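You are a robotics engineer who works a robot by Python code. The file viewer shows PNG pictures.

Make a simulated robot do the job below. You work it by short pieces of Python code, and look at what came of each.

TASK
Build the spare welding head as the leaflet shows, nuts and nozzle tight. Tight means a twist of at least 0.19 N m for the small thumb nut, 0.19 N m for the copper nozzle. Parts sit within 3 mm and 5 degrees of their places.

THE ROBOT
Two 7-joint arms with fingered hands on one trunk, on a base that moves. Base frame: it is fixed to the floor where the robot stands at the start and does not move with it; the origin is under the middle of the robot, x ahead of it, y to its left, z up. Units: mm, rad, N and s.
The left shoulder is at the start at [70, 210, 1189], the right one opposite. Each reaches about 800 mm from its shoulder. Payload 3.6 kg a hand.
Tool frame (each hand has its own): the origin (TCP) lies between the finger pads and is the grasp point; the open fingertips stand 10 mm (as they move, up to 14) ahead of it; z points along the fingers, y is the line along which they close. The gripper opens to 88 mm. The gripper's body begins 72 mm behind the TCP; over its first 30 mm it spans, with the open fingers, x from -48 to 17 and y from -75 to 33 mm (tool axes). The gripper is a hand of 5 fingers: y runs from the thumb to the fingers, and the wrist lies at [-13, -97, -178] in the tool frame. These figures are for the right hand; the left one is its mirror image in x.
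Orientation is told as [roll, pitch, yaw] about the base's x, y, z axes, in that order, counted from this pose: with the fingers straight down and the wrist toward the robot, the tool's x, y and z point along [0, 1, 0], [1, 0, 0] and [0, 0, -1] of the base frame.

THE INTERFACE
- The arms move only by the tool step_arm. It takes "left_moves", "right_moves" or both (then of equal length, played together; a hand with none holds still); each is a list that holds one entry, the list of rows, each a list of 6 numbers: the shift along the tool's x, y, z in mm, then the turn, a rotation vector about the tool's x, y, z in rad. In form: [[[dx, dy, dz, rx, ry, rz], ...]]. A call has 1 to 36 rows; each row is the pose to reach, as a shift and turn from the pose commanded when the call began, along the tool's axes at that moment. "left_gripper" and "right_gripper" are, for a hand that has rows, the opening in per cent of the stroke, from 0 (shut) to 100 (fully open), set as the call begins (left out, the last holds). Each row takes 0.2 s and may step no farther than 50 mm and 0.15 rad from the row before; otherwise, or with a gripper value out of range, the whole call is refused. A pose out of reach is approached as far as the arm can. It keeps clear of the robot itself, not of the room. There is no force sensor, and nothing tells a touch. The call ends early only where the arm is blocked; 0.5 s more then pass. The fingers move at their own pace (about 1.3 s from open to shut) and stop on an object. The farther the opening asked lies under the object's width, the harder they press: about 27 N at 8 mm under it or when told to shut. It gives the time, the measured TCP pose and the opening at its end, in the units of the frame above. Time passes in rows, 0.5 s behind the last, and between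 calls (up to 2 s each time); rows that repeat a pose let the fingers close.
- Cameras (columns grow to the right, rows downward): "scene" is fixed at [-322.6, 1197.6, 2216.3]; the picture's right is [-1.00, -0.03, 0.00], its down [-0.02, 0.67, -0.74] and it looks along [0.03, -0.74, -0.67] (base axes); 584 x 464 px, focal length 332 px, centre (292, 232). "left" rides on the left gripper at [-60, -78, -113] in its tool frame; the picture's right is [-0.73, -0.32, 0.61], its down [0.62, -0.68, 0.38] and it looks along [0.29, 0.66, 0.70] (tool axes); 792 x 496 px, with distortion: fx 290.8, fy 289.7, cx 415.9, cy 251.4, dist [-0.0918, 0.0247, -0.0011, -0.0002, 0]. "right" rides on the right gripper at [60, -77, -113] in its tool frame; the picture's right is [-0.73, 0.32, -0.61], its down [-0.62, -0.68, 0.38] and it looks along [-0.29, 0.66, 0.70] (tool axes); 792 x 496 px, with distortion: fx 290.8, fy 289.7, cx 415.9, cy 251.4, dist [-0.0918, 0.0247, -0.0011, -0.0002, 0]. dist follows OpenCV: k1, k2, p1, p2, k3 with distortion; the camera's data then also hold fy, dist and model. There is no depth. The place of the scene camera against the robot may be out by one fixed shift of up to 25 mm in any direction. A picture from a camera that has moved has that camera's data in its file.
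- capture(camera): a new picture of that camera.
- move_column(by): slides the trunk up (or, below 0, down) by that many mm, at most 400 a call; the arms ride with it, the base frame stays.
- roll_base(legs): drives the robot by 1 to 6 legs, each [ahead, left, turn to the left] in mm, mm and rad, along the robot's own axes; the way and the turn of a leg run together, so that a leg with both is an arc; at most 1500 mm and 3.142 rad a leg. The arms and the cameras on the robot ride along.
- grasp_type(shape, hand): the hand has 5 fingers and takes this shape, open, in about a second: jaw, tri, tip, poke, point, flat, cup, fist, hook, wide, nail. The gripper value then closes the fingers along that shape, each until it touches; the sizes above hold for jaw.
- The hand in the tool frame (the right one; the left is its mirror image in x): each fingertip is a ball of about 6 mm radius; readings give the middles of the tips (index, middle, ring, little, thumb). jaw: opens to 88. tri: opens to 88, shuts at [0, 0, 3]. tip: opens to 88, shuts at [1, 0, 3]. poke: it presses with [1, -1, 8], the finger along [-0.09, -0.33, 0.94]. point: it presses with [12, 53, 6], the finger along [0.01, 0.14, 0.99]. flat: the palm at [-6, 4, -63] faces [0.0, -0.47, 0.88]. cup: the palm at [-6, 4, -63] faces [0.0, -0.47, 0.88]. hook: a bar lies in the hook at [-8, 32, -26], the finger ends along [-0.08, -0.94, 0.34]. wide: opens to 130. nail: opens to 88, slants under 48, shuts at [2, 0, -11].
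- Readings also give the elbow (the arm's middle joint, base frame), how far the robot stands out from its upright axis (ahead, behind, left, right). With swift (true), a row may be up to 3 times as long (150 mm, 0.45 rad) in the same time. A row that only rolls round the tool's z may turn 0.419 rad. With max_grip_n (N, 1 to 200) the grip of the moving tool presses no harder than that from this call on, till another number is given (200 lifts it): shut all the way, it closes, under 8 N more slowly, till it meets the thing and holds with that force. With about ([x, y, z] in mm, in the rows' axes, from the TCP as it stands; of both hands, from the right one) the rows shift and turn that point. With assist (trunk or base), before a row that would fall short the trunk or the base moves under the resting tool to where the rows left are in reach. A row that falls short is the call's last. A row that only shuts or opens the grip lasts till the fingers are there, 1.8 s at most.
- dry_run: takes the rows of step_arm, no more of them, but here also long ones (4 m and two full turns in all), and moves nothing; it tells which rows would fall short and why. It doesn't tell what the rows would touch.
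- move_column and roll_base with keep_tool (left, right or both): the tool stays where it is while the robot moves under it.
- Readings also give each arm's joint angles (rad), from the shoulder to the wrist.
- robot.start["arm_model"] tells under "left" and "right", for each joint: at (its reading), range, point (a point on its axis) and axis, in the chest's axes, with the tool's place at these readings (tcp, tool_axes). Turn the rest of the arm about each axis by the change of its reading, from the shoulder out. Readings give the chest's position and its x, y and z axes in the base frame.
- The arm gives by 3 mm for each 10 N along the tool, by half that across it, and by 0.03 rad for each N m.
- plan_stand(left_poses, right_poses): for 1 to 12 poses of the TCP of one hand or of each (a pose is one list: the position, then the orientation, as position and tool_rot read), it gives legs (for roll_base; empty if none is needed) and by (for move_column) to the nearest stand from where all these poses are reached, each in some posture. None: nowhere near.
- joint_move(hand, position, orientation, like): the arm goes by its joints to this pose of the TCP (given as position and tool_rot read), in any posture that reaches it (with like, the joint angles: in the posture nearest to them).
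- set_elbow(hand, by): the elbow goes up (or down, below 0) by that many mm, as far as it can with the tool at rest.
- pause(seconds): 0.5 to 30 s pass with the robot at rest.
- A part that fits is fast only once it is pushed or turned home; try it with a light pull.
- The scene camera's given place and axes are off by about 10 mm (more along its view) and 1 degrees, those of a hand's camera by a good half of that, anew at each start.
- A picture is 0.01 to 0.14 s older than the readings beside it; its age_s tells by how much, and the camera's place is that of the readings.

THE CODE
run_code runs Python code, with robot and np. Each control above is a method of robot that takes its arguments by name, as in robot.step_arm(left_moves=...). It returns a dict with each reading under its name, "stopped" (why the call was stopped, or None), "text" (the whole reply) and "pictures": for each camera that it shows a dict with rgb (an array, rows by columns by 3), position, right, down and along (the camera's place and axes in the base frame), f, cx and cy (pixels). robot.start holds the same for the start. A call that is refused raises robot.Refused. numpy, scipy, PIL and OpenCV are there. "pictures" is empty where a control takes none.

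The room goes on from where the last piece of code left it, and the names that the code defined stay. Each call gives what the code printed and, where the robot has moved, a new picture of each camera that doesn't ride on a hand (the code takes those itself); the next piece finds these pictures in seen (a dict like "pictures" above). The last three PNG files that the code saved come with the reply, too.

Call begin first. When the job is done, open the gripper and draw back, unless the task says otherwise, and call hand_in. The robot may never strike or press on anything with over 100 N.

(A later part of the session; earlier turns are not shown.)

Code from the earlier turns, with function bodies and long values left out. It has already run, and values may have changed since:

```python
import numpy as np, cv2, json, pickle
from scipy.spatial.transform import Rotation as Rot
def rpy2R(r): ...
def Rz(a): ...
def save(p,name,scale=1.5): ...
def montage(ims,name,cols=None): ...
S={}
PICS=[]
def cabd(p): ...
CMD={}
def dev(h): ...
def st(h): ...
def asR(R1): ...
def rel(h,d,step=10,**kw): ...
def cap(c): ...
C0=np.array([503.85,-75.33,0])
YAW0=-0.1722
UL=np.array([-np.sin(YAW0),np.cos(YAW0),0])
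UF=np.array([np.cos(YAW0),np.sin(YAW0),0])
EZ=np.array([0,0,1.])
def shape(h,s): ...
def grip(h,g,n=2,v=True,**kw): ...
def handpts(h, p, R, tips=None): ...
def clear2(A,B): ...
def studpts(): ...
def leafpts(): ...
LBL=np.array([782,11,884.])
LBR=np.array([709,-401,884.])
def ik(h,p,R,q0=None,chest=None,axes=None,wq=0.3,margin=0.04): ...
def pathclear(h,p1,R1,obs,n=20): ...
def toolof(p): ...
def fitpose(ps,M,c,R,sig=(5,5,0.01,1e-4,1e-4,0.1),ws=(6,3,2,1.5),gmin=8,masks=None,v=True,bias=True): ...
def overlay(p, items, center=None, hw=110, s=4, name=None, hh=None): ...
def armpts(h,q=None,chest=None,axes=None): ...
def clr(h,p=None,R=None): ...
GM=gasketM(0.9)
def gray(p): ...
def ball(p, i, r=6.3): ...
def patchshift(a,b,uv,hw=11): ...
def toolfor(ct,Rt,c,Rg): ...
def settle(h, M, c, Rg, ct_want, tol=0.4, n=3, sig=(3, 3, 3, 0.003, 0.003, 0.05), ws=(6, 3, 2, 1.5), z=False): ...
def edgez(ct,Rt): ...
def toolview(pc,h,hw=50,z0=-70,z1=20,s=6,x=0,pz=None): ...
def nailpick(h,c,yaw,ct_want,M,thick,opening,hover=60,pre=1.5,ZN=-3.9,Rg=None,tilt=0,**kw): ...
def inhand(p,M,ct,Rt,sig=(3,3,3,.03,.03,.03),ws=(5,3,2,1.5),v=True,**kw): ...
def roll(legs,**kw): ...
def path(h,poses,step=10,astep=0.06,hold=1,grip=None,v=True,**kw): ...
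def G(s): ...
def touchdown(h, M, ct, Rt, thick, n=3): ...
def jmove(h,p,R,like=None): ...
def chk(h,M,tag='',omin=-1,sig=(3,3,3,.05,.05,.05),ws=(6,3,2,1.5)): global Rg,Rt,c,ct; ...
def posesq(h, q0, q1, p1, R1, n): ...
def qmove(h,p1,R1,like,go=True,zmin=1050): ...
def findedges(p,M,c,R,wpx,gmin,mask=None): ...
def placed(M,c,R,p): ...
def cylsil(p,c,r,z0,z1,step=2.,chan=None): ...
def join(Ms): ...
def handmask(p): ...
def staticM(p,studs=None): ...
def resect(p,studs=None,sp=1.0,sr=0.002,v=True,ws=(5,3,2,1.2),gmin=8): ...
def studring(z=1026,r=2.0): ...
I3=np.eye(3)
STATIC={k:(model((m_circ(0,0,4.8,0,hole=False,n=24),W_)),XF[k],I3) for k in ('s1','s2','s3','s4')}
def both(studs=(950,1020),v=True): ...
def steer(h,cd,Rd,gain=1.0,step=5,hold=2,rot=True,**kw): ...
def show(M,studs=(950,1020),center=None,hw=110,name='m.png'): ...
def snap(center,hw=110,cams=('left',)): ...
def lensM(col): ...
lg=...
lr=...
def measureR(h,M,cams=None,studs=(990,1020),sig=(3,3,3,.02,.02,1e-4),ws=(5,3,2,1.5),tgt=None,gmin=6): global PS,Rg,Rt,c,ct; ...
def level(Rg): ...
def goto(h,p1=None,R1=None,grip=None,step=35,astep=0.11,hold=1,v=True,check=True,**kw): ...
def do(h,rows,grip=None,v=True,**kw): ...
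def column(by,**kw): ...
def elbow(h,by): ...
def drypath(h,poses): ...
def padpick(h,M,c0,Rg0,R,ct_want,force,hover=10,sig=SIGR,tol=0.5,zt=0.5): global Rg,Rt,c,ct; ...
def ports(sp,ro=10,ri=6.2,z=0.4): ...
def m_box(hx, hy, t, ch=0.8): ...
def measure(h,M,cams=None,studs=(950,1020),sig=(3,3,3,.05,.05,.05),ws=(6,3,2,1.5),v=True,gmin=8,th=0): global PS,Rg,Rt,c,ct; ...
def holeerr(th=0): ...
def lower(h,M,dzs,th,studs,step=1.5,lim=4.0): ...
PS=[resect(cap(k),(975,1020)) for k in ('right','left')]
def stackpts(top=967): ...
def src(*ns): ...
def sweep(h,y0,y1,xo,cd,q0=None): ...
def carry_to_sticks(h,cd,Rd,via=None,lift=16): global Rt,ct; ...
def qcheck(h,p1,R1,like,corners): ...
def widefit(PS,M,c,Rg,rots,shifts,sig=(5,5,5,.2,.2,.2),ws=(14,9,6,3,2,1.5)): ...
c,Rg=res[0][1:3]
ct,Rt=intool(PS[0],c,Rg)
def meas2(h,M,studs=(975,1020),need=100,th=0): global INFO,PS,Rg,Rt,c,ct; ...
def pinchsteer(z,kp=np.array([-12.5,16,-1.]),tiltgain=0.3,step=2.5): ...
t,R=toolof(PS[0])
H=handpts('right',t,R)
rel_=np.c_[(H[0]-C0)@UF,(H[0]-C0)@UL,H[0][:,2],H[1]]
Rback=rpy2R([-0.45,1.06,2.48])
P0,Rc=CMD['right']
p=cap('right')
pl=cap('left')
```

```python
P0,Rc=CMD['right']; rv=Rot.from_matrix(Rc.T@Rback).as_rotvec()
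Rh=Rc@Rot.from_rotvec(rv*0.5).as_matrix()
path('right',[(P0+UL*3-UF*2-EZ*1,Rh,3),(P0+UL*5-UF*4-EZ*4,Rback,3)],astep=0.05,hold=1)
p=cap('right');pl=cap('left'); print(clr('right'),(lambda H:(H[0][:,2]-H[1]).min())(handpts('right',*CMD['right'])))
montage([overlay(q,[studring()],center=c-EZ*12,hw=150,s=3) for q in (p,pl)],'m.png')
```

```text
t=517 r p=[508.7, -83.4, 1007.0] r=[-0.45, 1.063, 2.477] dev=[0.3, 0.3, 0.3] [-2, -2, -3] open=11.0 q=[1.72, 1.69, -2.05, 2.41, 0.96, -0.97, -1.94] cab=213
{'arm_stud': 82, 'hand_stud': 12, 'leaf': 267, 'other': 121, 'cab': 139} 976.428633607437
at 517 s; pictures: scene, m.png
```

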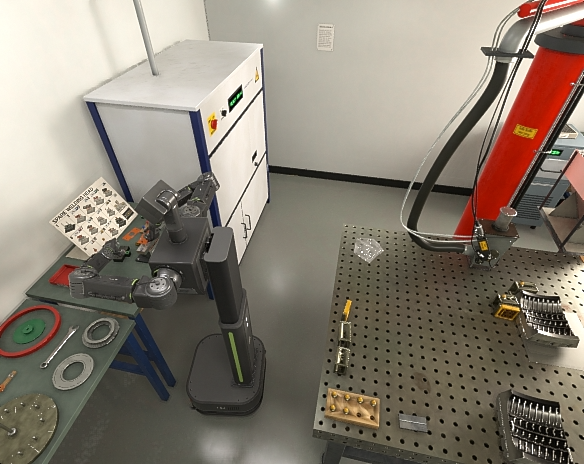

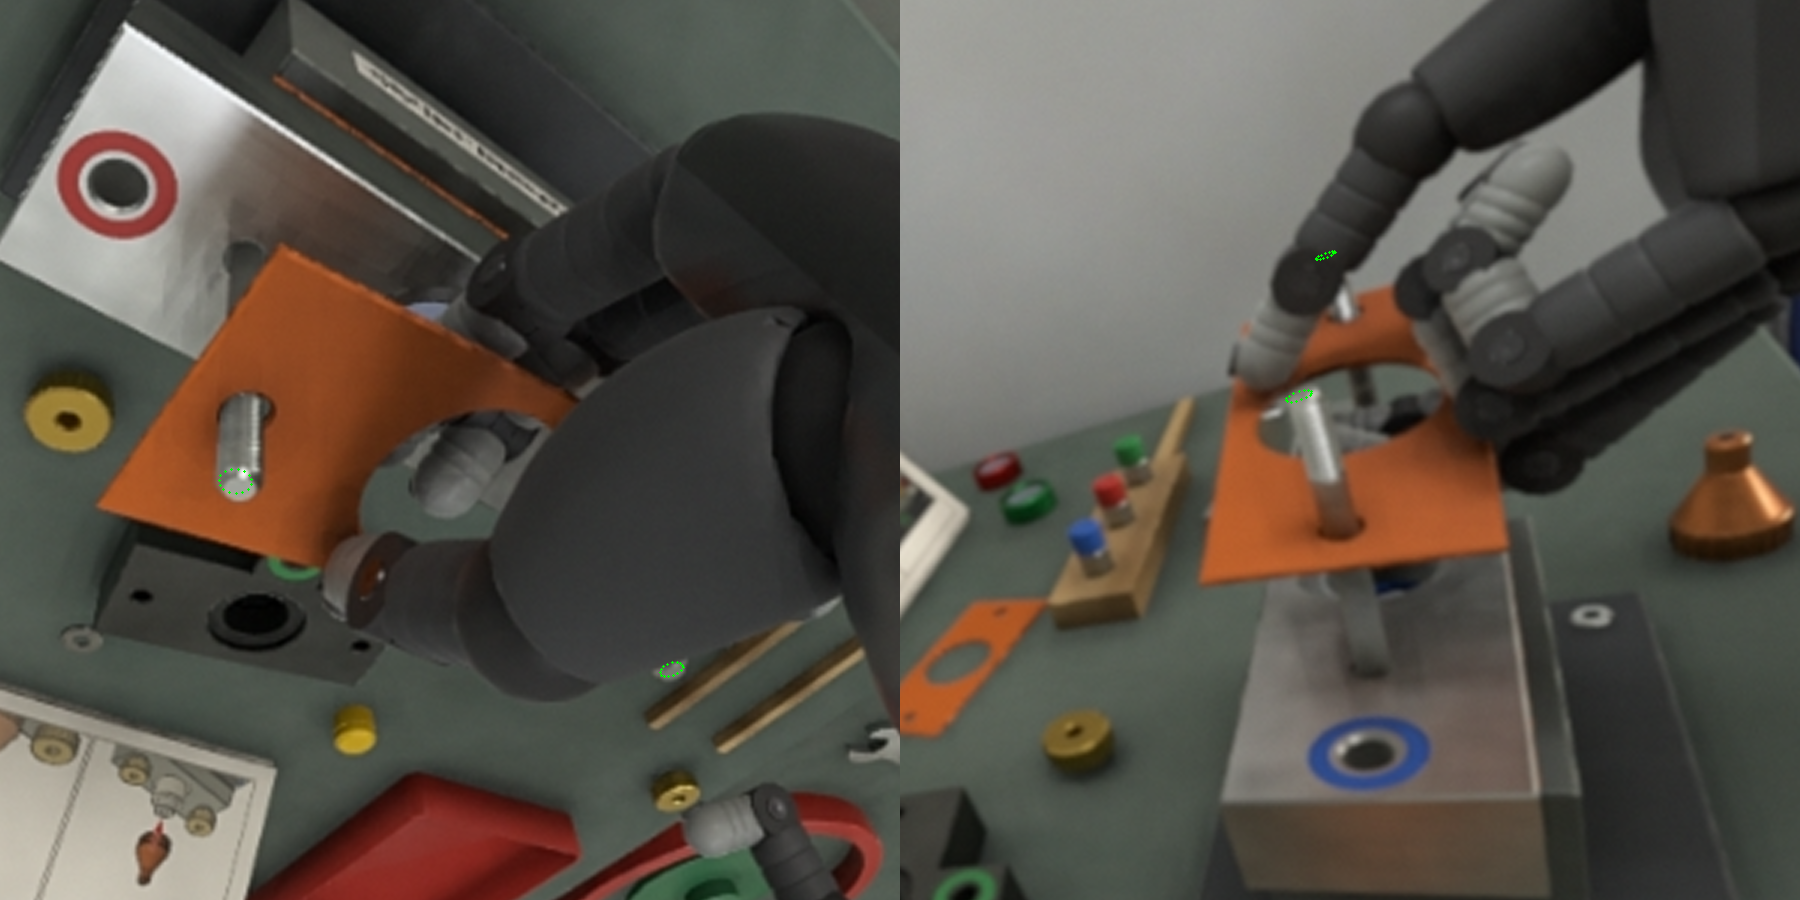

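```python
P0,Rc=CMD['right']
path('right',[(P0-UF*30,None,5),(P0-UF*67,None,8)],hold=2,grip=15/0.88)
p=cap('right');pl=cap('left')
montage([overlay(q,[studring()],center=C0+EZ*990,hw=150,s=3) for q in (p,pl)],'m.png')
```

```text
Traceback (most recent call last):
  File "code122", line 2, in <module>
    path('right',[(P0-UF*30,None,5),(P0-UF*67,None,8)],hold=2,grip=15/0.88)
    ~~~~^^^^^^^^^^^^^^^^^^^^^^^^^^^^^^^^^^^^^^^^^^^^^^^^^^^^^^^^^^^^^^^^^^^
  File "code49", line 12, in path
    if 'every row is in reach' not in t: raise Stop(t)
                                         ^^^^^^^^^^^^^
Stop: right hand would fall short: row 8, 9, 10, 11, 12, 13 (row 8: joint 4 at its end (1 is at the shoulder); short by 9.0 mm and 0.0 rad; the last pose is in reach with the trunk moved by 100.0 mm; with assist the robot looks for a place from which the rows are in reach)
right fingertips at the last pose, as now bent (base frame): [[440.0, -76.0, 993.0], [442.0, -63.0, 997.0], [409.0, -48.0, 1037.0], [407.0, -39.0, 1042.0], [450.0, -76.0, 1016.0]]
at 517 s; pictures: scene
```

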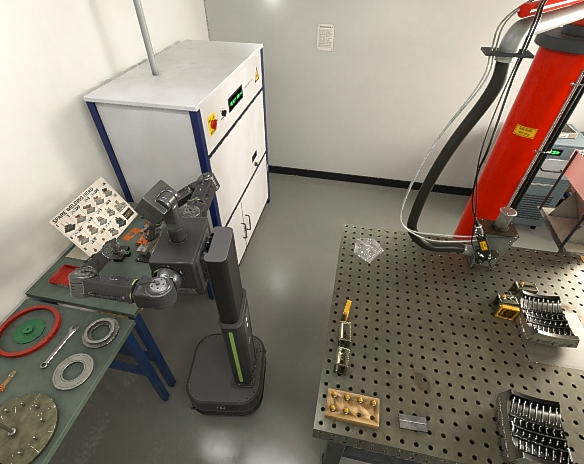

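```python
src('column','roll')
path('right',[(P0-UF*28,None,5)],hold=1,grip=15/0.88)
column(90,keep_tool='both')
print(st('right'),st('left'),S.get('chest'))
path('right',[(P0-UF*67,Rc,8)],hold=2)
p=cap('right');pl=cap('left')
montage([overlay(q,[studring()],center=C0+EZ*990,hw=150,s=3) for q in (p,pl)],'m.png')
```

```text
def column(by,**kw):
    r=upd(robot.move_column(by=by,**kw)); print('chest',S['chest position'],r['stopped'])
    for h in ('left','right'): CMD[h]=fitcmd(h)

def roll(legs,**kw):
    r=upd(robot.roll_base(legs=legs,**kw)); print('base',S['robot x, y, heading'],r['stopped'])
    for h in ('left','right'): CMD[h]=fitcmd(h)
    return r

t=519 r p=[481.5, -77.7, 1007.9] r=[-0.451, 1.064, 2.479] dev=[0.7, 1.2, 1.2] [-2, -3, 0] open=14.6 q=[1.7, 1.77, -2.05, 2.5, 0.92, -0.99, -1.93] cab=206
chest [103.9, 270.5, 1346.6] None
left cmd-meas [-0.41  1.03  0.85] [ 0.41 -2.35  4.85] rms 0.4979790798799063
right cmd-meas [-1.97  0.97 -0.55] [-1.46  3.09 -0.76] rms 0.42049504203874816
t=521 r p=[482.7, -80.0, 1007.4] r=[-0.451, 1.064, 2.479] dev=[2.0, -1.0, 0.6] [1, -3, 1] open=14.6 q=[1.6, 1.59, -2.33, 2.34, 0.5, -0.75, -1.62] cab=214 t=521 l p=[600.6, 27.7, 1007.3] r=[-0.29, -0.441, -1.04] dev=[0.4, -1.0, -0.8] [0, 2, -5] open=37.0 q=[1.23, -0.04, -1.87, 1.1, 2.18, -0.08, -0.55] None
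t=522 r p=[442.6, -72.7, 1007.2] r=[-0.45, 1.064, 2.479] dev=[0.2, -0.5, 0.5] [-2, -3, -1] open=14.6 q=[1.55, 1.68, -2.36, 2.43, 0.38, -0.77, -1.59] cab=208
at 522 s; pictures: scene, m.png
```

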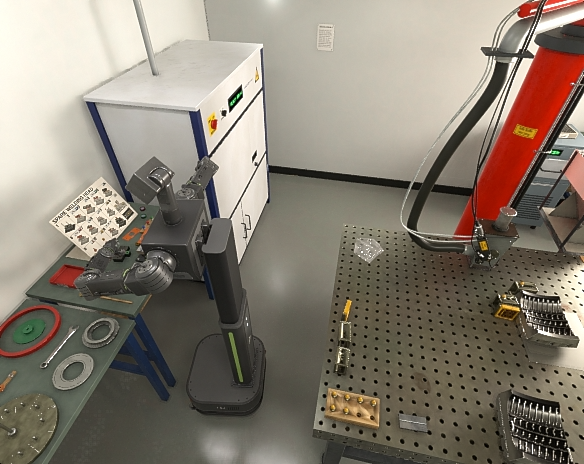

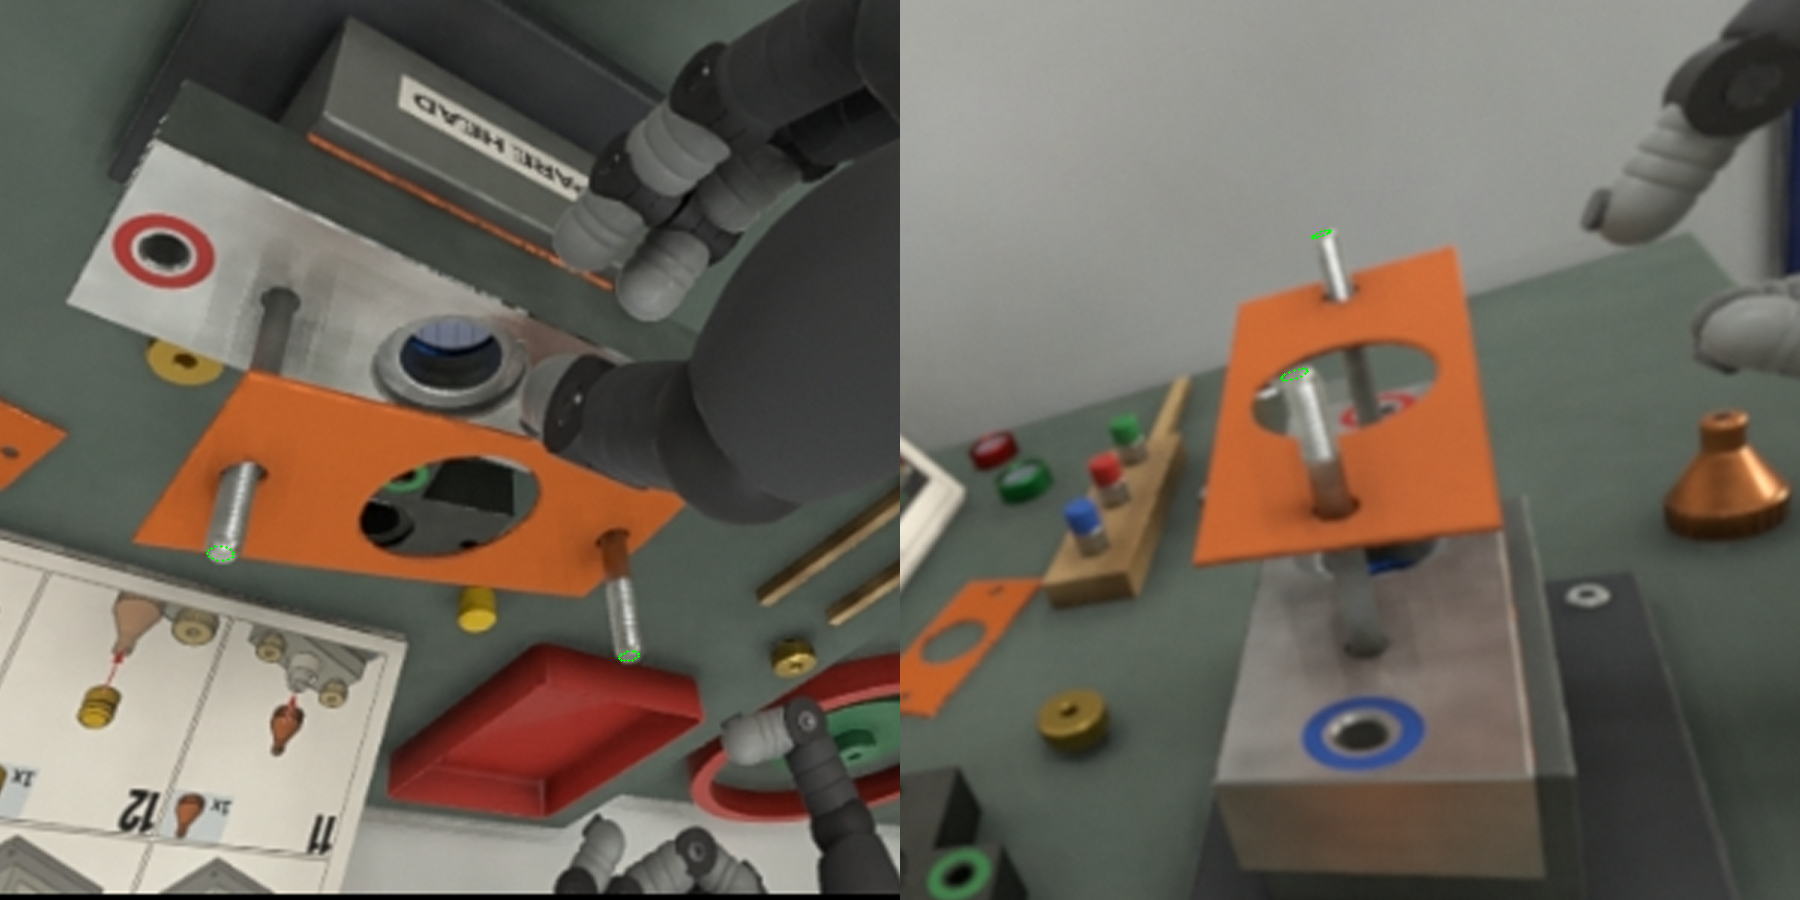

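```python
PS=list(both((970,998),v=False)); cH,RH,info=fitpose(PS,GM,C0+EZ*1006,Rot.from_rotvec(-UF*0.1).as_matrix()@Rz(YAW0),sig=(3,3,5,.1,.1,.03),ws=(10,6,3,2,1.5),v=False); print(cH,RH[:,2],info)
P0,Rc=CMD['right']
goto('right',P0+UF*12+EZ*15,step=10,v=False)
goto('right',C0+EZ*1105-UL*15,step=25,v=False) if pathclear('right',C0+EZ*1105-UL*15,Rc,[studpts()])[0]>8 else print('no')
print(st('right'))
pP=C0-UL*28+EZ*1100
qmove('right',pP,[0,0,YAW0],[1.2,1.5,-1.4,2.0,1.2,-0.7,0.7],go=False)
```

```text
[ 504.11  -75.37 1004.62] [-0.03  0.15  0.99] {'n': 355, 'inl': 292, 'med': 0.19, 'bias': -0.07}
t=525 r p=[503.4, -90.5, 1103.3] r=[-0.449, 1.06, 2.481] dev=[2.1, -0.4, -1.7] [0, 0, 0] open=14.6 q=[1.67, 1.72, -2.0, 2.41, 0.98, -0.95, -1.98] cab=206
rows 26 lowest 1074 q1 [ 1.16  1.7  -1.48  2.33  0.79 -0.93  1.11] xy range [ 481.43 -122.68 1093.61] [ 500.45  -95.08 1104.55]
at 525 s; pictures: scene
```

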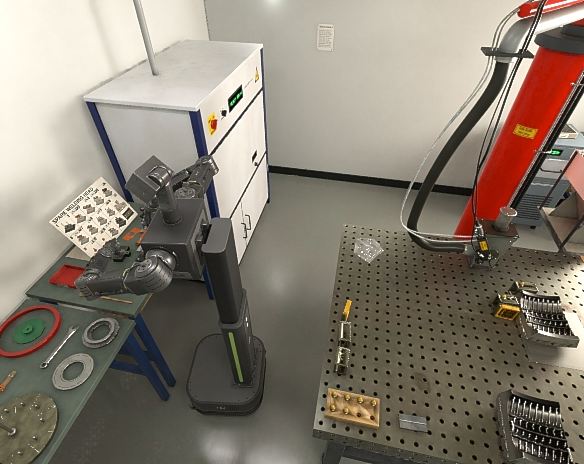

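```python
qmove('right',pP,[0,0,YAW0+0.8],[1.2,1.5,-1.4,2.0,1.2,-0.7,0.4])
shape('right','poke'); print(S['right_fingertips'],S['right_opening'])
goto('right',C0-UL*28+EZ*1045,step=20,hold=2); print(clr('right'))
p=cap('right');pl=cap('left')
montage([overlay(q,[studring()],center=C0+EZ*1030-UL*28,hw=130,s=3.5) for q in (p,pl)],'m.png')
```

```text
rows 22 lowest 1067 q1 [ 1.2   1.71 -1.49  2.08  1.7  -0.67 -0.38] xy range [ 487.84 -111.19 1085.42] [ 500.18  -93.48 1102.43]
t=527 r p=[489.1, -112.6, 1087.3] r=[-0.533, 0.423, 1.47] dev=[0.3, -1.5, 1.5] [1, -4, -2] open=14.6 q=[1.67, 1.74, -1.96, 2.26, 1.33, -0.86, -1.18] cab=209
t=530 r p=[499.1, -104.1, 1099.6] r=[-0.003, -0.003, 0.626] dev=[0.0, -1.2, -0.4] [-1, -4, -2] open=14.6 q=[1.66, 1.73, -1.88, 2.09, 1.66, -0.76, -0.36] cab=207
[[1.1, 3.1, 3.8], [-8.1, -3.0, -35.3], [-20.9, -5.7, -40.8], [-32.0, -6.8, -47.0], [9.9, 1.8, -30.9]] 0.1
t=533 r p=[499.9, -105.2, 1043.6] r=[-0.003, -0.003, 0.626] dev=[0.8, -2.3, -1.4] [-1, -4, -2] open=0.1 q=[1.55, 1.66, -1.98, 2.02, 1.63, -0.57, -0.4] cab=209
{'arm_stud': 109, 'hand_stud': 13, 'leaf': 268, 'other': 117, 'cab': 139}
at 533 s; pictures: scene, m.png
```

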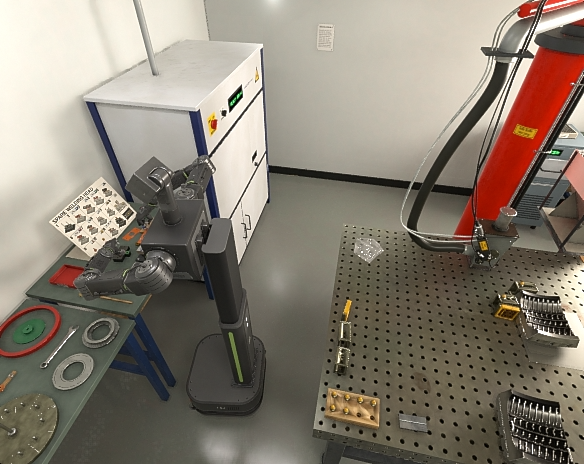

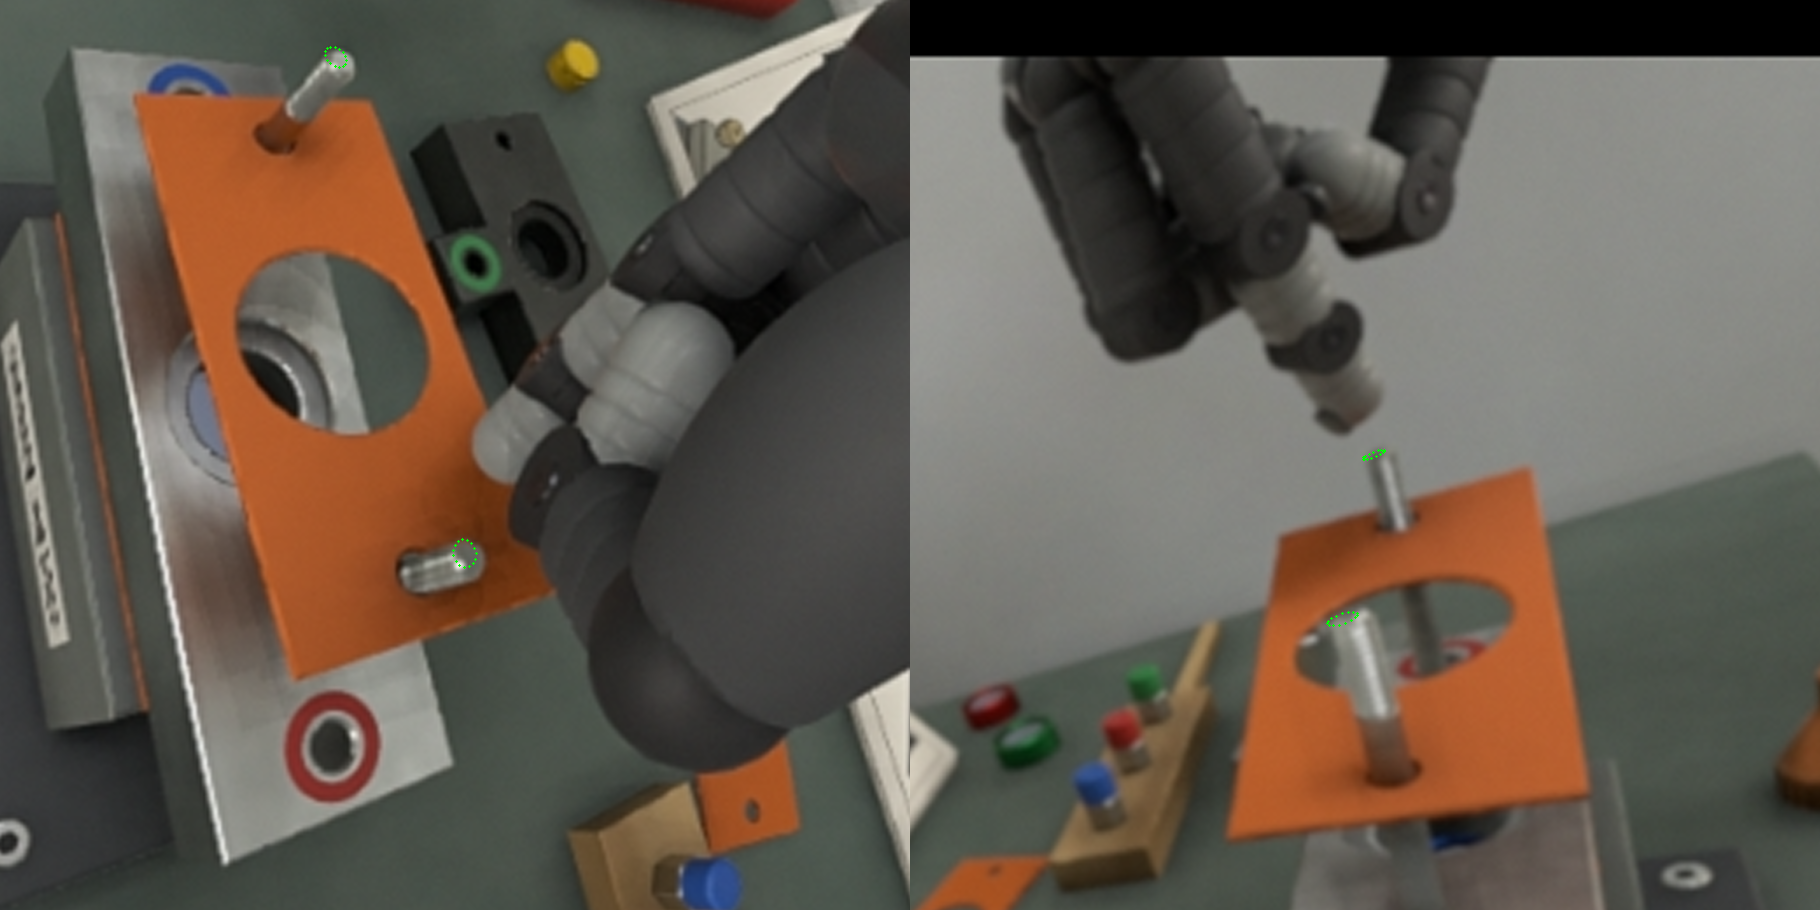

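```python
P0,Rc=CMD['right']; tgt=C0-UL*29-Rc@[1.1,3.1,0]; tgt[2]=1023
goto('right',tgt,step=8,hold=2,v=False)
for z in (1018,1015.5,1013):
    goto('right',np.r_[tgt[:2],z],step=1.5,hold=2,v=False)
    pl=resect(cap('left'),None,v=False)
    c1,R1,info=fitpose(pl,GM,cH,RH,sig=(.5,.5,5,.05,.1,.003),ws=(8,5,3,2,1.5),v=False); print(z,c1,R1[:,2],info,dev('right')[0])
    if info['inl']<60: break
    cH,RH=c1,R1
p=cap('right')
montage([overlay(q,[studring()],center=C0+EZ*1000-UL*15,hw=130,s=3.5) for q in (p,pl)],'m.png')
```

```text
1018 [ 504.06  -75.58 1004.41] [-0.03  0.14  0.99] {'n': 171, 'inl': 166, 'med': 0.09, 'bias': 0.05} [-0.42  0.11  0.9 ]
1015.5 [ 503.99  -75.55 1004.37] [-0.04  0.14  0.99] {'n': 172, 'inl': 164, 'med': 0.1, 'bias': 0.05} [-0.62  0.61  1.1 ]
1013 [503.82 -75.68 999.9 ] [-0.04 -0.01  1.  ] {'n': 32, 'inl': 23, 'med': 0.06, 'bias': -0.67} [-1.42 -0.39  1.4 ]
at 537 s; pictures: scene, m.png
```

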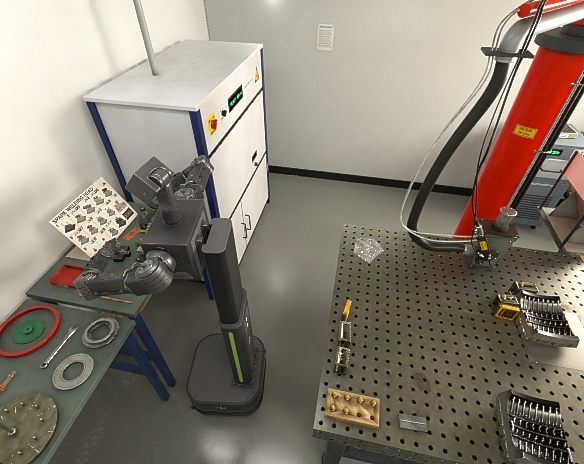

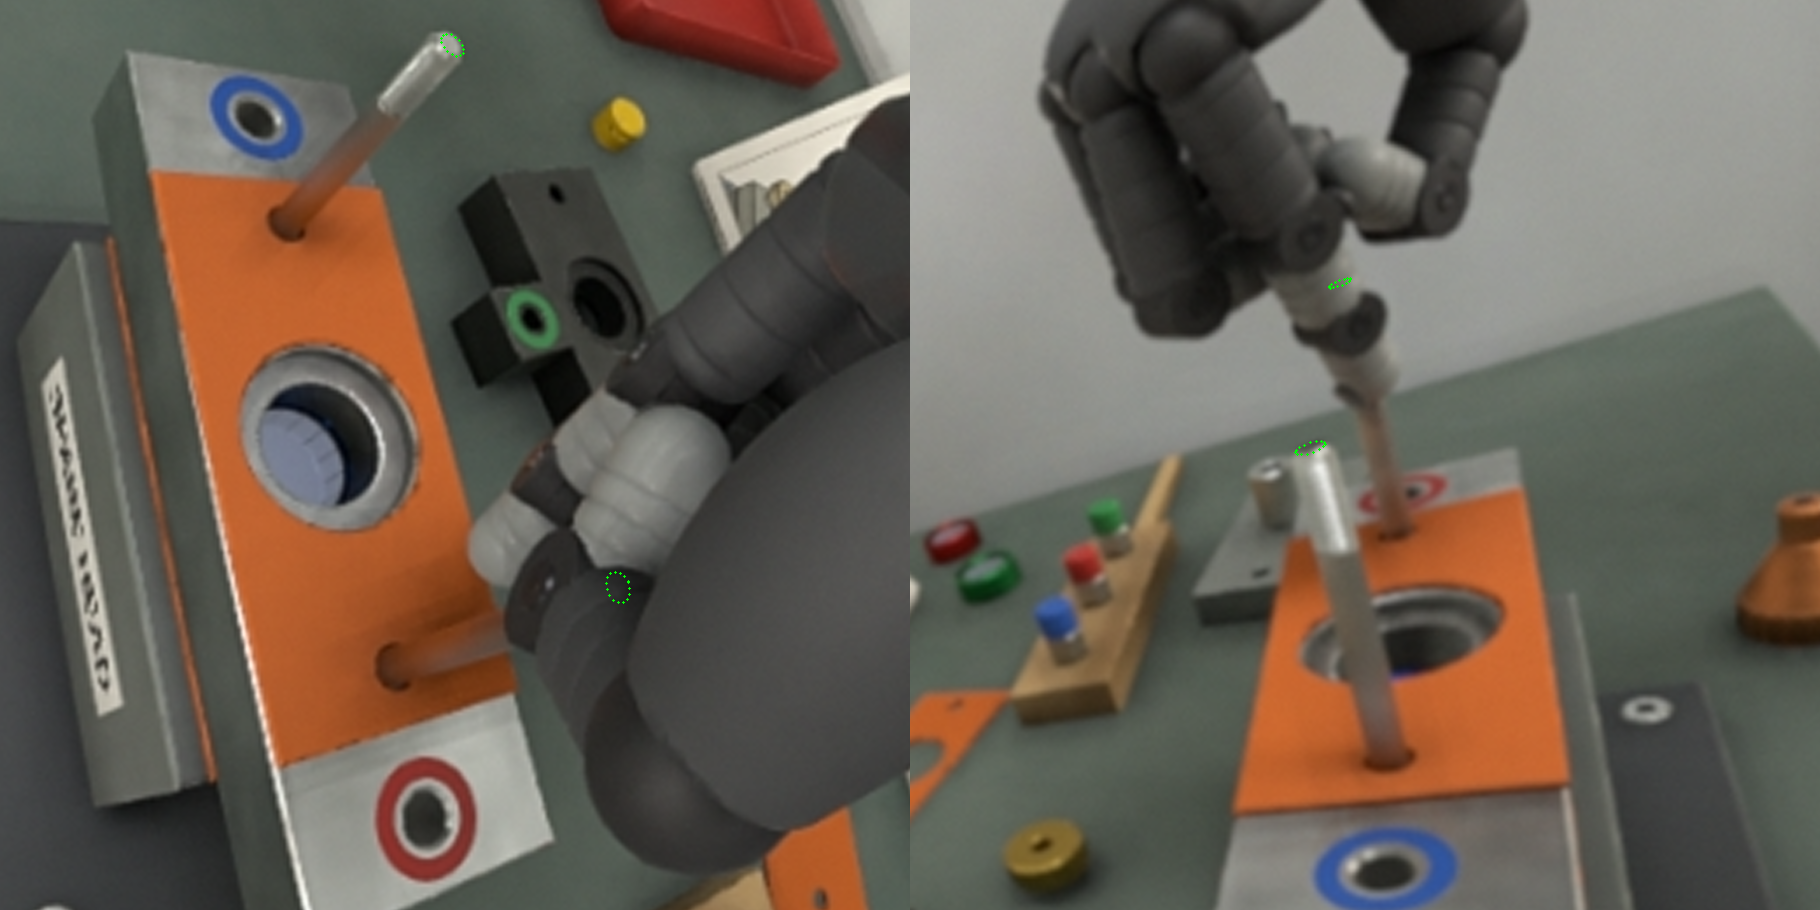

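```python
goto('right',CMD['right'][0]+EZ*70,step=20,v=False)
PS=list(both((975,1020),v=False)); g2=fitpose(PS,GM,C0+EZ*968.5,Rz(YAW0),sig=(3,3,3,.03,.03,.03),v=False); print(g2[0],g2[1][:,2],g2[2])
STATIC['g2']=(GM,g2[0],g2[1])
shape('right','tri')
lgc=np.array(lg[0] if isinstance(lg,tuple) else lg,float); print(lgc)
for yw in (-1.2,-0.9,-0.6,-0.3,0):
    print(yw,clr('right',lgc+EZ*0,[0,0,yw]))
print(S['robot x, y, heading'],S['chest position'])
```

```text
[503.96 -75.74 969.11] [-0.   -0.01  1.  ] {'n': 353, 'inl': 332, 'med': 0.13, 'bias': -0.11}
[ 664.48 -377.27  891.69]
-1.2 {'arm_stud': 93, 'hand_stud': 156, 'leaf': 19, 'other': 201, 'cab': 110, 'ik': 27.1, 'q': [1.04, 0.67, -2.0, 0.19, 1.56, -0.53, 1.15]}
-0.9 {'arm_stud': 102, 'hand_stud': 159, 'leaf': 5, 'other': 212, 'cab': 109, 'ik': 22.4, 'q': [1.01, 0.71, -1.93, 0.19, 1.79, -0.39, 0.63]}
-0.6 {'arm_stud': 114, 'hand_stud': 174, 'leaf': -4, 'other': 224, 'cab': 110, 'ik': 25.0, 'q': [1.0, 0.75, -1.94, 0.19, 2.38, -0.33, -0.15]}
-0.3 {'arm_stud': 126, 'hand_stud': 182, 'leaf': -6, 'other': 234, 'cab': 107, 'ik': 34.1, 'q': [0.98, 0.79, -1.87, 0.19, 2.78, -0.41, -0.84]}
0 {'arm_stud': 137, 'hand_stud': 191, 'leaf': -5, 'other': 243, 'cab': 78, 'ik': 48.1, 'q': [0.95, 0.82, -1.67, 0.19, 2.78, -0.54, -1.24]}
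[100.0, 272.8, -0.006] [104.4, 269.0, 1348.8]
at 540 s; pictures: scene
```

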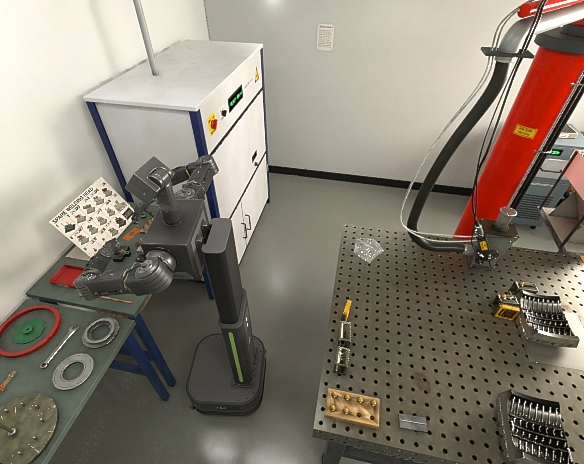

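```python
LP=leafpts(); print(LP[0].shape,LP[1][:3], LBL,LBR, LP[0][LP[0][:,2].argmax()])
def whatif(h,p,R,d,q0=None):
    R=asR(R); q,e=ik(h,np.array(p)-d,R,q0=q0); A=armpts(h,q); A=(A[0]+d,A[1]); H=handpts(h,np.array(p),R)
    return dict(e=round(e,1),q=np.round(q,2).tolist(),stud=round(min(clear2(A,studpts()),clear2(H,studpts()))),leaf=round(min(clear2(H,LP),clear2(A,LP))),cabA=round(min(cabd(a)-r for a,r in zip(*A))),cabH=round(min(cabd(a)-r for a,r in zip(*H))))
lrc=np.array(lr[0] if isinstance(lr,tuple) else lr,float)
for d in ([0,0,-120],[0,-72,-100]):
    print(d)
    for yw in (-1.8,-1.5,-1.2,-0.9): print(' g',yw,whatif('right',lgc,[0,0,yw],np.array(d,float)))
    for yw in (-1.8,-1.5,-1.2,-0.9): print(' r',yw,whatif('right',lrc,[0,0,yw],np.array(d,float)))
    print(' place',whatif('right',C0+EZ*980,[0,0,YAW0+0.96],np.array(d,float)))
```

```text
(609, 3) [3. 3. 3.] [782.  11. 884.] [ 709. -401.  884.] [ 925.72  -14.46 1146.1 ]
[0, 0, -120]
 g -1.8 {'e': 19.5, 'q': [1.31, 0.66, -2.09, 0.19, 1.51, -1.08, 1.56], 'stud': 60, 'leaf': 21, 'cabA': 186, 'cabH': 105}
 g -1.5 {'e': 2.9, 'q': [1.3, 0.68, -2.03, 0.19, 1.51, -0.94, 1.27], 'stud': 63, 'leaf': 32, 'cabA': 174, 'cabH': 106}
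 g -1.2 {'e': 0.0, 'q': [1.37, 0.91, -1.98, 0.59, 1.33, -0.8, 1.2], 'stud': 103, 'leaf': 19, 'cabA': 162, 'cabH': 110}
 g -0.9 {'e': 0.0, 'q': [1.36, 1.0, -1.94, 0.68, 1.41, -0.64, 0.87], 'stud': 122, 'leaf': 5, 'cabA': 147, 'cabH': 109}
 r -1.8 {'e': 71.9, 'q': [1.29, 0.73, -1.99, 0.19, 1.4, -0.89, 1.55], 'stud': 73, 'leaf': -17, 'cabA': 145, 'cabH': 39}
 r -1.5 {'e': 57.4, 'q': [1.27, 0.76, -1.96, 0.19, 1.43, -0.75, 1.27], 'stud': 77, 'leaf': 5, 'cabA': 135, 'cabH': 40}
 r -1.2 {'e': 47.6, 'q': [1.27, 0.78, -2.02, 0.19, 1.63, -0.61, 0.91], 'stud': 83, 'leaf': 19, 'cabA': 122, 'cabH': 44}
 r -0.9 {'e': 44.1, 'q': [1.25, 0.82, -1.99, 0.19, 1.9, -0.5, 0.42], 'stud': 91, 'leaf': 32, 'cabA': 109, 'cabH': 42}
 place {'e': 0.0, 'q': [1.59, 1.65, -1.83, 2.08, 1.75, -0.77, -0.5], 'stud': 6, 'leaf': 236, 'cabA': 139, 'cabH': 291}
[0, -72, -100]
 g -1.8 {'e': 0.0, 'q': [1.34, 0.65, -2.06, 0.43, 1.39, -1.2, 1.79], 'stud': 102, 'leaf': 21, 'cabA': 178, 'cabH': 105}
 g -1.5 {'e': 0.0, 'q': [1.4, 0.85, -2.03, 0.8, 1.18, -1.08, 1.75], 'stud': 132, 'leaf': 32, 'cabA': 173, 'cabH': 106}
 g -1.2 {'e': 0.0, 'q': [1.41, 0.97, -1.99, 0.98, 1.06, -0.93, 1.58], 'stud': 143, 'leaf': 19, 'cabA': 162, 'cabH': 110}
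 g -0.9 {'e': 0.0, 'q': [1.43, 1.06, -2.02, 1.05, 1.07, -0.72, 1.34], 'stud': 156, 'leaf': 5, 'cabA': 147, 'cabH': 109}
 r -1.8 {'e': 44.3, 'q': [1.28, 0.63, -2.14, 0.19, 1.54, -0.99, 1.62], 'stud': 92, 'leaf': -17, 'cabA': 127, 'cabH': 39}
 r -1.5 {'e': 28.1, 'q': [1.27, 0.65, -2.11, 0.19, 1.55, -0.85, 1.35], 'stud': 95, 'leaf': 5, 'cabA': 117, 'cabH': 40}
 r -1.2 {'e': 16.2, 'q': [1.26, 0.69, -2.09, 0.19, 1.66, -0.7, 1.0], 'stud': 101, 'leaf': 19, 'cabA': 103, 'cabH': 44}
 r -0.9 {'e': 10.5, 'q': [1.24, 0.73, -2.05, 0.19, 1.89, -0.58, 0.52], 'stud': 109, 'leaf': 32, 'cabA': 86, 'cabH': 42}
 place {'e': 0.0, 'q': [1.54, 1.52, -1.87, 2.21, 1.43, -0.67, -0.1], 'stud': 6, 'leaf': 236, 'cabA': 79, 'cabH': 291}
at 540 s; pictures: none, as the robot has not moved
```

```python
goto('right',[590,-200,1090],[0,0,-0.4],grip=50/0.88); print(clr('right'))
goto('right',[620,-280,1040],[0,0,-1.4]); print(clr('right'))
column(-110,keep_tool='both'); print(clr('right'),clr('left'))
roll([[0,-70,0]],keep_tool='both'); print(clr('right'),clr('left'),st('right'))
goto('right',lgc+EZ*90,[0,0,-1.4]); print(clr('right'))
p=cap('right'); save(p,'r.png')
```

```text
t=542 r p=[590.5, -199.8, 1090.5] r=[0.002, -0.002, -0.4] dev=[0.5, 0.2, 0.5] [1, -3, 0] open=50.9 q=[1.52, 1.5, -1.77, 1.86, 0.94, -0.91, 1.01] cab=222
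{'arm_stud': 158, 'hand_stud': 102, 'leaf': 194, 'other': 177, 'cab': 151}
t=545 r p=[620.8, -280.1, 1038.2] r=[-0.003, 0.008, -1.402] dev=[0.8, -0.1, -1.8] [7, 4, -2] open=50.9 q=[1.4, 1.16, -1.77, 1.35, 0.91, -1.3, 1.81] cab=275
{'arm_stud': 152, 'hand_stud': 157, 'leaf': 145, 'other': 192, 'cab': 200}
chest [104.0, 268.8, 1238.1] None
left cmd-meas [-1.41  0.33 -0.15] [-2.23 -1.81  2.99] rms 0.4979790798799017
right cmd-meas [-1.02  0.46 -1.15] [-6.16  1.55 -2.24] rms 0.40564119690565387
{'arm_stud': 152, 'hand_stud': 158, 'leaf': 143, 'other': 192, 'cab': 193} {'arm_stud': 156, 'hand_stud': 101, 'leaf': 182, 'other': 192, 'cab': 530}
base [101.1, 206.7, 0.003] None
left cmd-meas [-0.13 -1.35 -0.13] [-0.63 -0.59  2.53] rms 0.4918455837085571
right cmd-meas [-0.38 -0.99  0.89] [ 0.39 -0.63 -0.51] rms 0.3949085501441459
{'arm_stud': 150, 'hand_stud': 158, 'leaf': 144, 'other': 192, 'cab': 149} {'arm_stud': 158, 'hand_stud': 101, 'leaf': 182, 'other': 192, 'cab': 532} t=550 r p=[621.7, -277.6, 1038.8] r=[0.0, 0.004, -1.4] dev=[0.4, 1.0, -0.9] [0, 1, 1] open=50.9 q=[2.15, 1.05, -2.44, 1.62, 1.21, -1.42, 1.96] cab=216
t=551 r p=[663.4, -375.7, 981.3] r=[-0.005, 0.001, -1.4] dev=[-1.1, 1.6, -0.4] [0, 5, 0] open=50.9 q=[1.74, 1.0, -2.18, 1.08, 1.19, -1.18, 1.66] cab=236
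{'arm_stud': 190, 'hand_stud': 195, 'leaf': 64, 'other': 248, 'cab': 114}
at 551 s; pictures: scene, r.png
```

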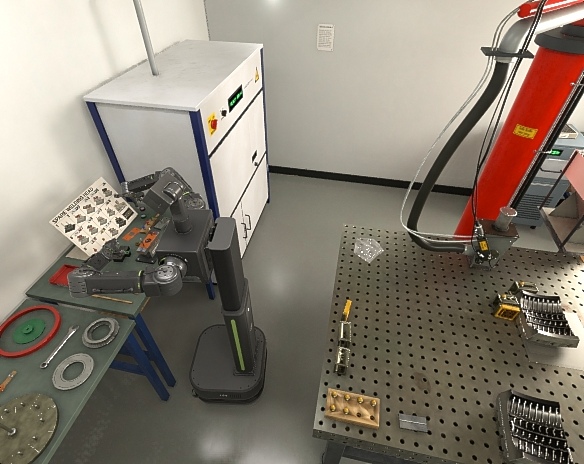

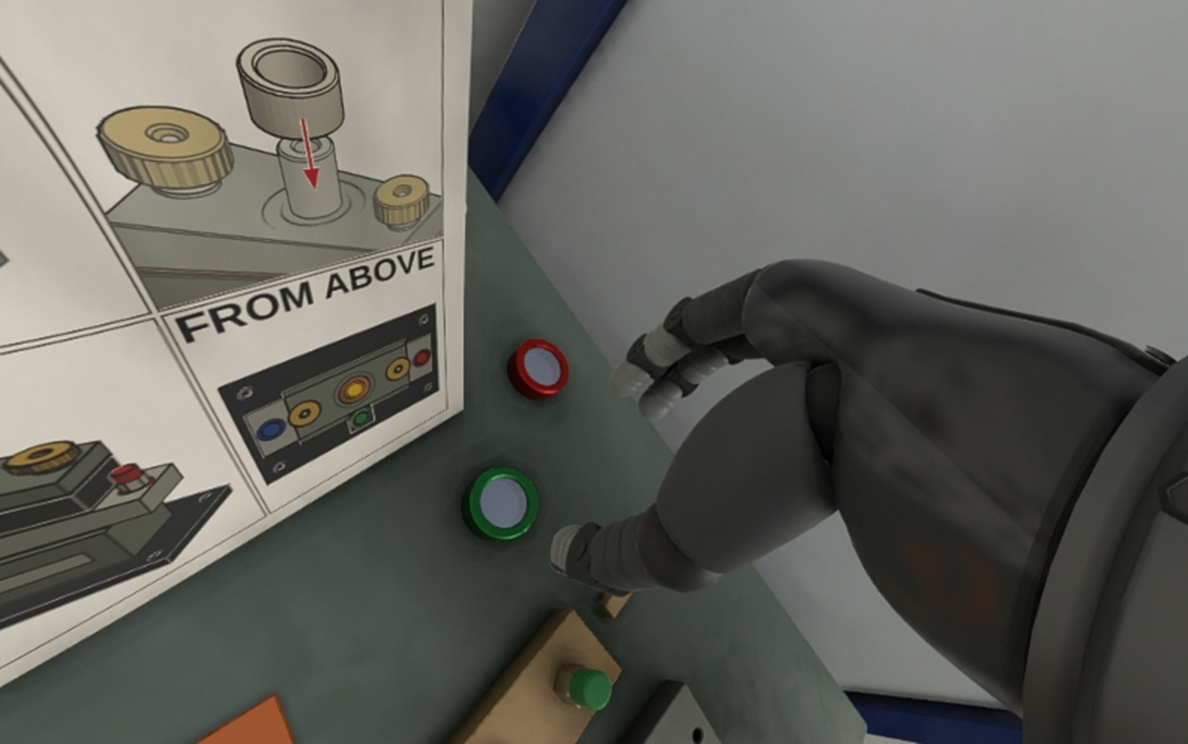

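```python
LG=lensM('g'); lgc,_,info=fitpose(p,LG,lgc,I3,sig=(4,4,1,1e-4,1e-4,1e-4),v=False); print(lgc,info)
R=rpy2R([0,0,-1.4]); print(clr('right',lgc,R))
goto('right',lgc+EZ*40,step=25,v=False)
p=padpick('right',LG,lgc,I3,R,[0,0.3,0],10)
rel('right',[0,0,8],step=4,hold=1,v=False); chk('right',LG,'lift',sig=(3,3,3,.03,.03,1e-4))
rel('right',[0,0,40],step=10,hold=1,v=False); chk('right',LG,'lift',sig=(3,3,3,.03,.03,1e-4))
overlay(PICS[-1],[(LG,c,Rg)],center=c,hw=80,s=5,name='m.png')
```

```text
[ 664.47 -377.5   892.76] {'n': 95, 'inl': 71, 'med': 0.12, 'bias': 0.04}
{'arm_stud': 136, 'hand_stud': 161, 'leaf': 23, 'other': 230, 'cab': 113, 'ik': 0.0, 'q': [1.48, 0.88, -2.17, 0.87, 1.23, -0.99, 1.71]}
 settle [-1.22 -1.27  9.79] [-0.   0.  -1.4] {'n': 98, 'inl': 81, 'med': 0.2, 'bias': -0.07}
 settle [-0.07  1.1  10.48] [-0.   0.  -1.4] {'n': 96, 'inl': 70, 'med': 0.16, 'bias': -0.31}
 settle [-0.22  1.21 10.71] [-0.   0.  -1.4] {'n': 94, 'inl': 70, 'med': 0.15, 'bias': -0.35}
 settle [ 0.57 -0.03 -2.2 ] [-0.   0.  -1.4] {'n': 80, 'inl': 66, 'med': 0.09, 'bias': -0.03}
 settle [ 0.17  0.5  -0.51] [-0.    0.01 -1.4 ] {'n': 83, 'inl': 68, 'med': 0.11, 'bias': -0.02}
open 26.0 [[6.5, 18.2, 2.9], [-7.8, 18.1, 3.2], [-20.7, -5.2, -54.0], [-30.5, -5.4, -58.9], [0.1, -22.0, 1.7]] dev [-1.1  0.6  0.2]
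lift t=559.8 open=26.0 [-0.39 -0.84  0.33] [0.009, -0.006, -1.401] {'n': 90, 'inl': 77, 'med': 0.1, 'bias': -0.09} 
lift t=561.2 open=26.6 [ 0.11 -1.06 -0.25] [0.019, 0.005, -1.401] {'n': 98, 'inl': 87, 'med': 0.11, 'bias': -0.05}
at 561 s; pictures: scene, m.png
```

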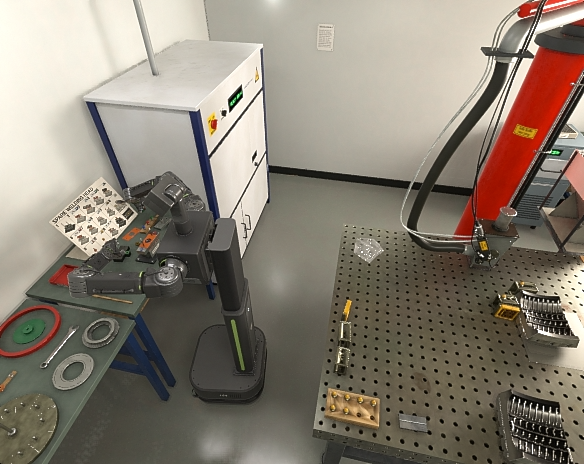

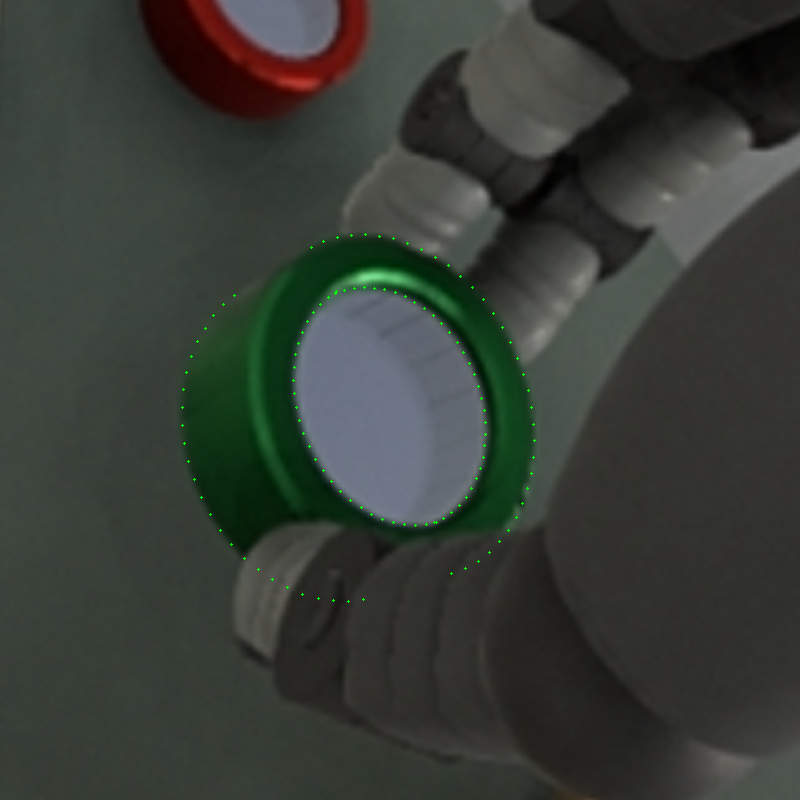

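```python
goto('right',[620,-290,1050],step=25,v=False)
goto('right',[590,-220,1080],[0,0,-0.5],v=False); print(clr('right'))
roll([[0,65,0]],keep_tool='both'); column(50,keep_tool='both'); print(clr('right'),st('right'))
chk('right',LG,'',sig=(3,3,3,.03,.03,1e-4))
RL=rpy2R([0,0,YAW0+0.96])
goto('right',C0+EZ*1075-RL@ct,RL); print(clr('right'))
goto('right',C0+EZ*1030-RL@ct,RL,step=20,hold=2,v=False); measureR('right',LG); print(clr('right'),clr('right',C0+EZ*980,RL))
show(LG)
```

```text
{'arm_stud': 152, 'hand_stud': 113, 'leaf': 192, 'other': 180, 'cab': 90}
base [97.9, 267.9, -0.003] None
left cmd-meas [-1.35  0.2  -0.33] [-2.75  1.45  5.22] rms 0.49162504203491303
right cmd-meas [1.31 0.81 0.28] [-3.26 -3.08 -1.86] rms 0.5415547005023214
chest [104.0, 263.9, 1282.9] None
left cmd-meas [-1.15  0.1  -0.03] [-0.51 -0.38  6.5 ] rms 0.491625042034922
right cmd-meas [0.71 0.31 0.28] [-1.51 -4.05 -1.86] rms 0.541554700502319
{'arm_stud': 156, 'hand_stud': 112, 'leaf': 193, 'other': 179, 'cab': 143} t=569 r p=[587.8, -220.7, 1079.3] r=[-0.002, 0.004, -0.502] dev=[-0.7, -0.3, -0.3] [2, 4, 2] open=25.6 q=[2.16, 1.52, -2.25, 1.86, 1.04, -1.07, 1.0] cab=213
 t=568.7 open=25.6 [ 0.02 -1.24  0.01] [0.009, 0.002, -1.401] {'n': 104, 'inl': 97, 'med': 0.1, 'bias': -0.04} 
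t=572 r p=[503.7, -73.1, 1077.2] r=[0.002, -0.007, 0.791] dev=[-1.0, 1.4, 2.2] [6, -4, 3] open=25.6 q=[2.07, 1.69, -2.14, 2.13, 1.74, -0.93, -0.43] cab=205
{'arm_stud': 135, 'hand_stud': 42, 'leaf': 281, 'other': 94, 'cab': 134}
t=572.7 o=25.6 err [  -0.24   -0.07 1030.65] up [-0.005, 0.003] ct [-0.25 -0.72  0.76] tool-cmd [-0.8  -0.25  1.41] {'n': 204, 'inl': 146, 'med': 0.15, 'bias': -0.01}
{'arm_stud': 91, 'hand_stud': 12, 'leaf': 259, 'other': 85, 'cab': 135} {'arm_stud': 39, 'hand_stud': 5, 'leaf': 236, 'other': 90, 'cab': 139, 'ik': 0.0, 'q': [1.88, 1.58, -2.32, 2.03, 1.7, -0.59, -0.52]}
at 573 s; pictures: scene, m.png
```

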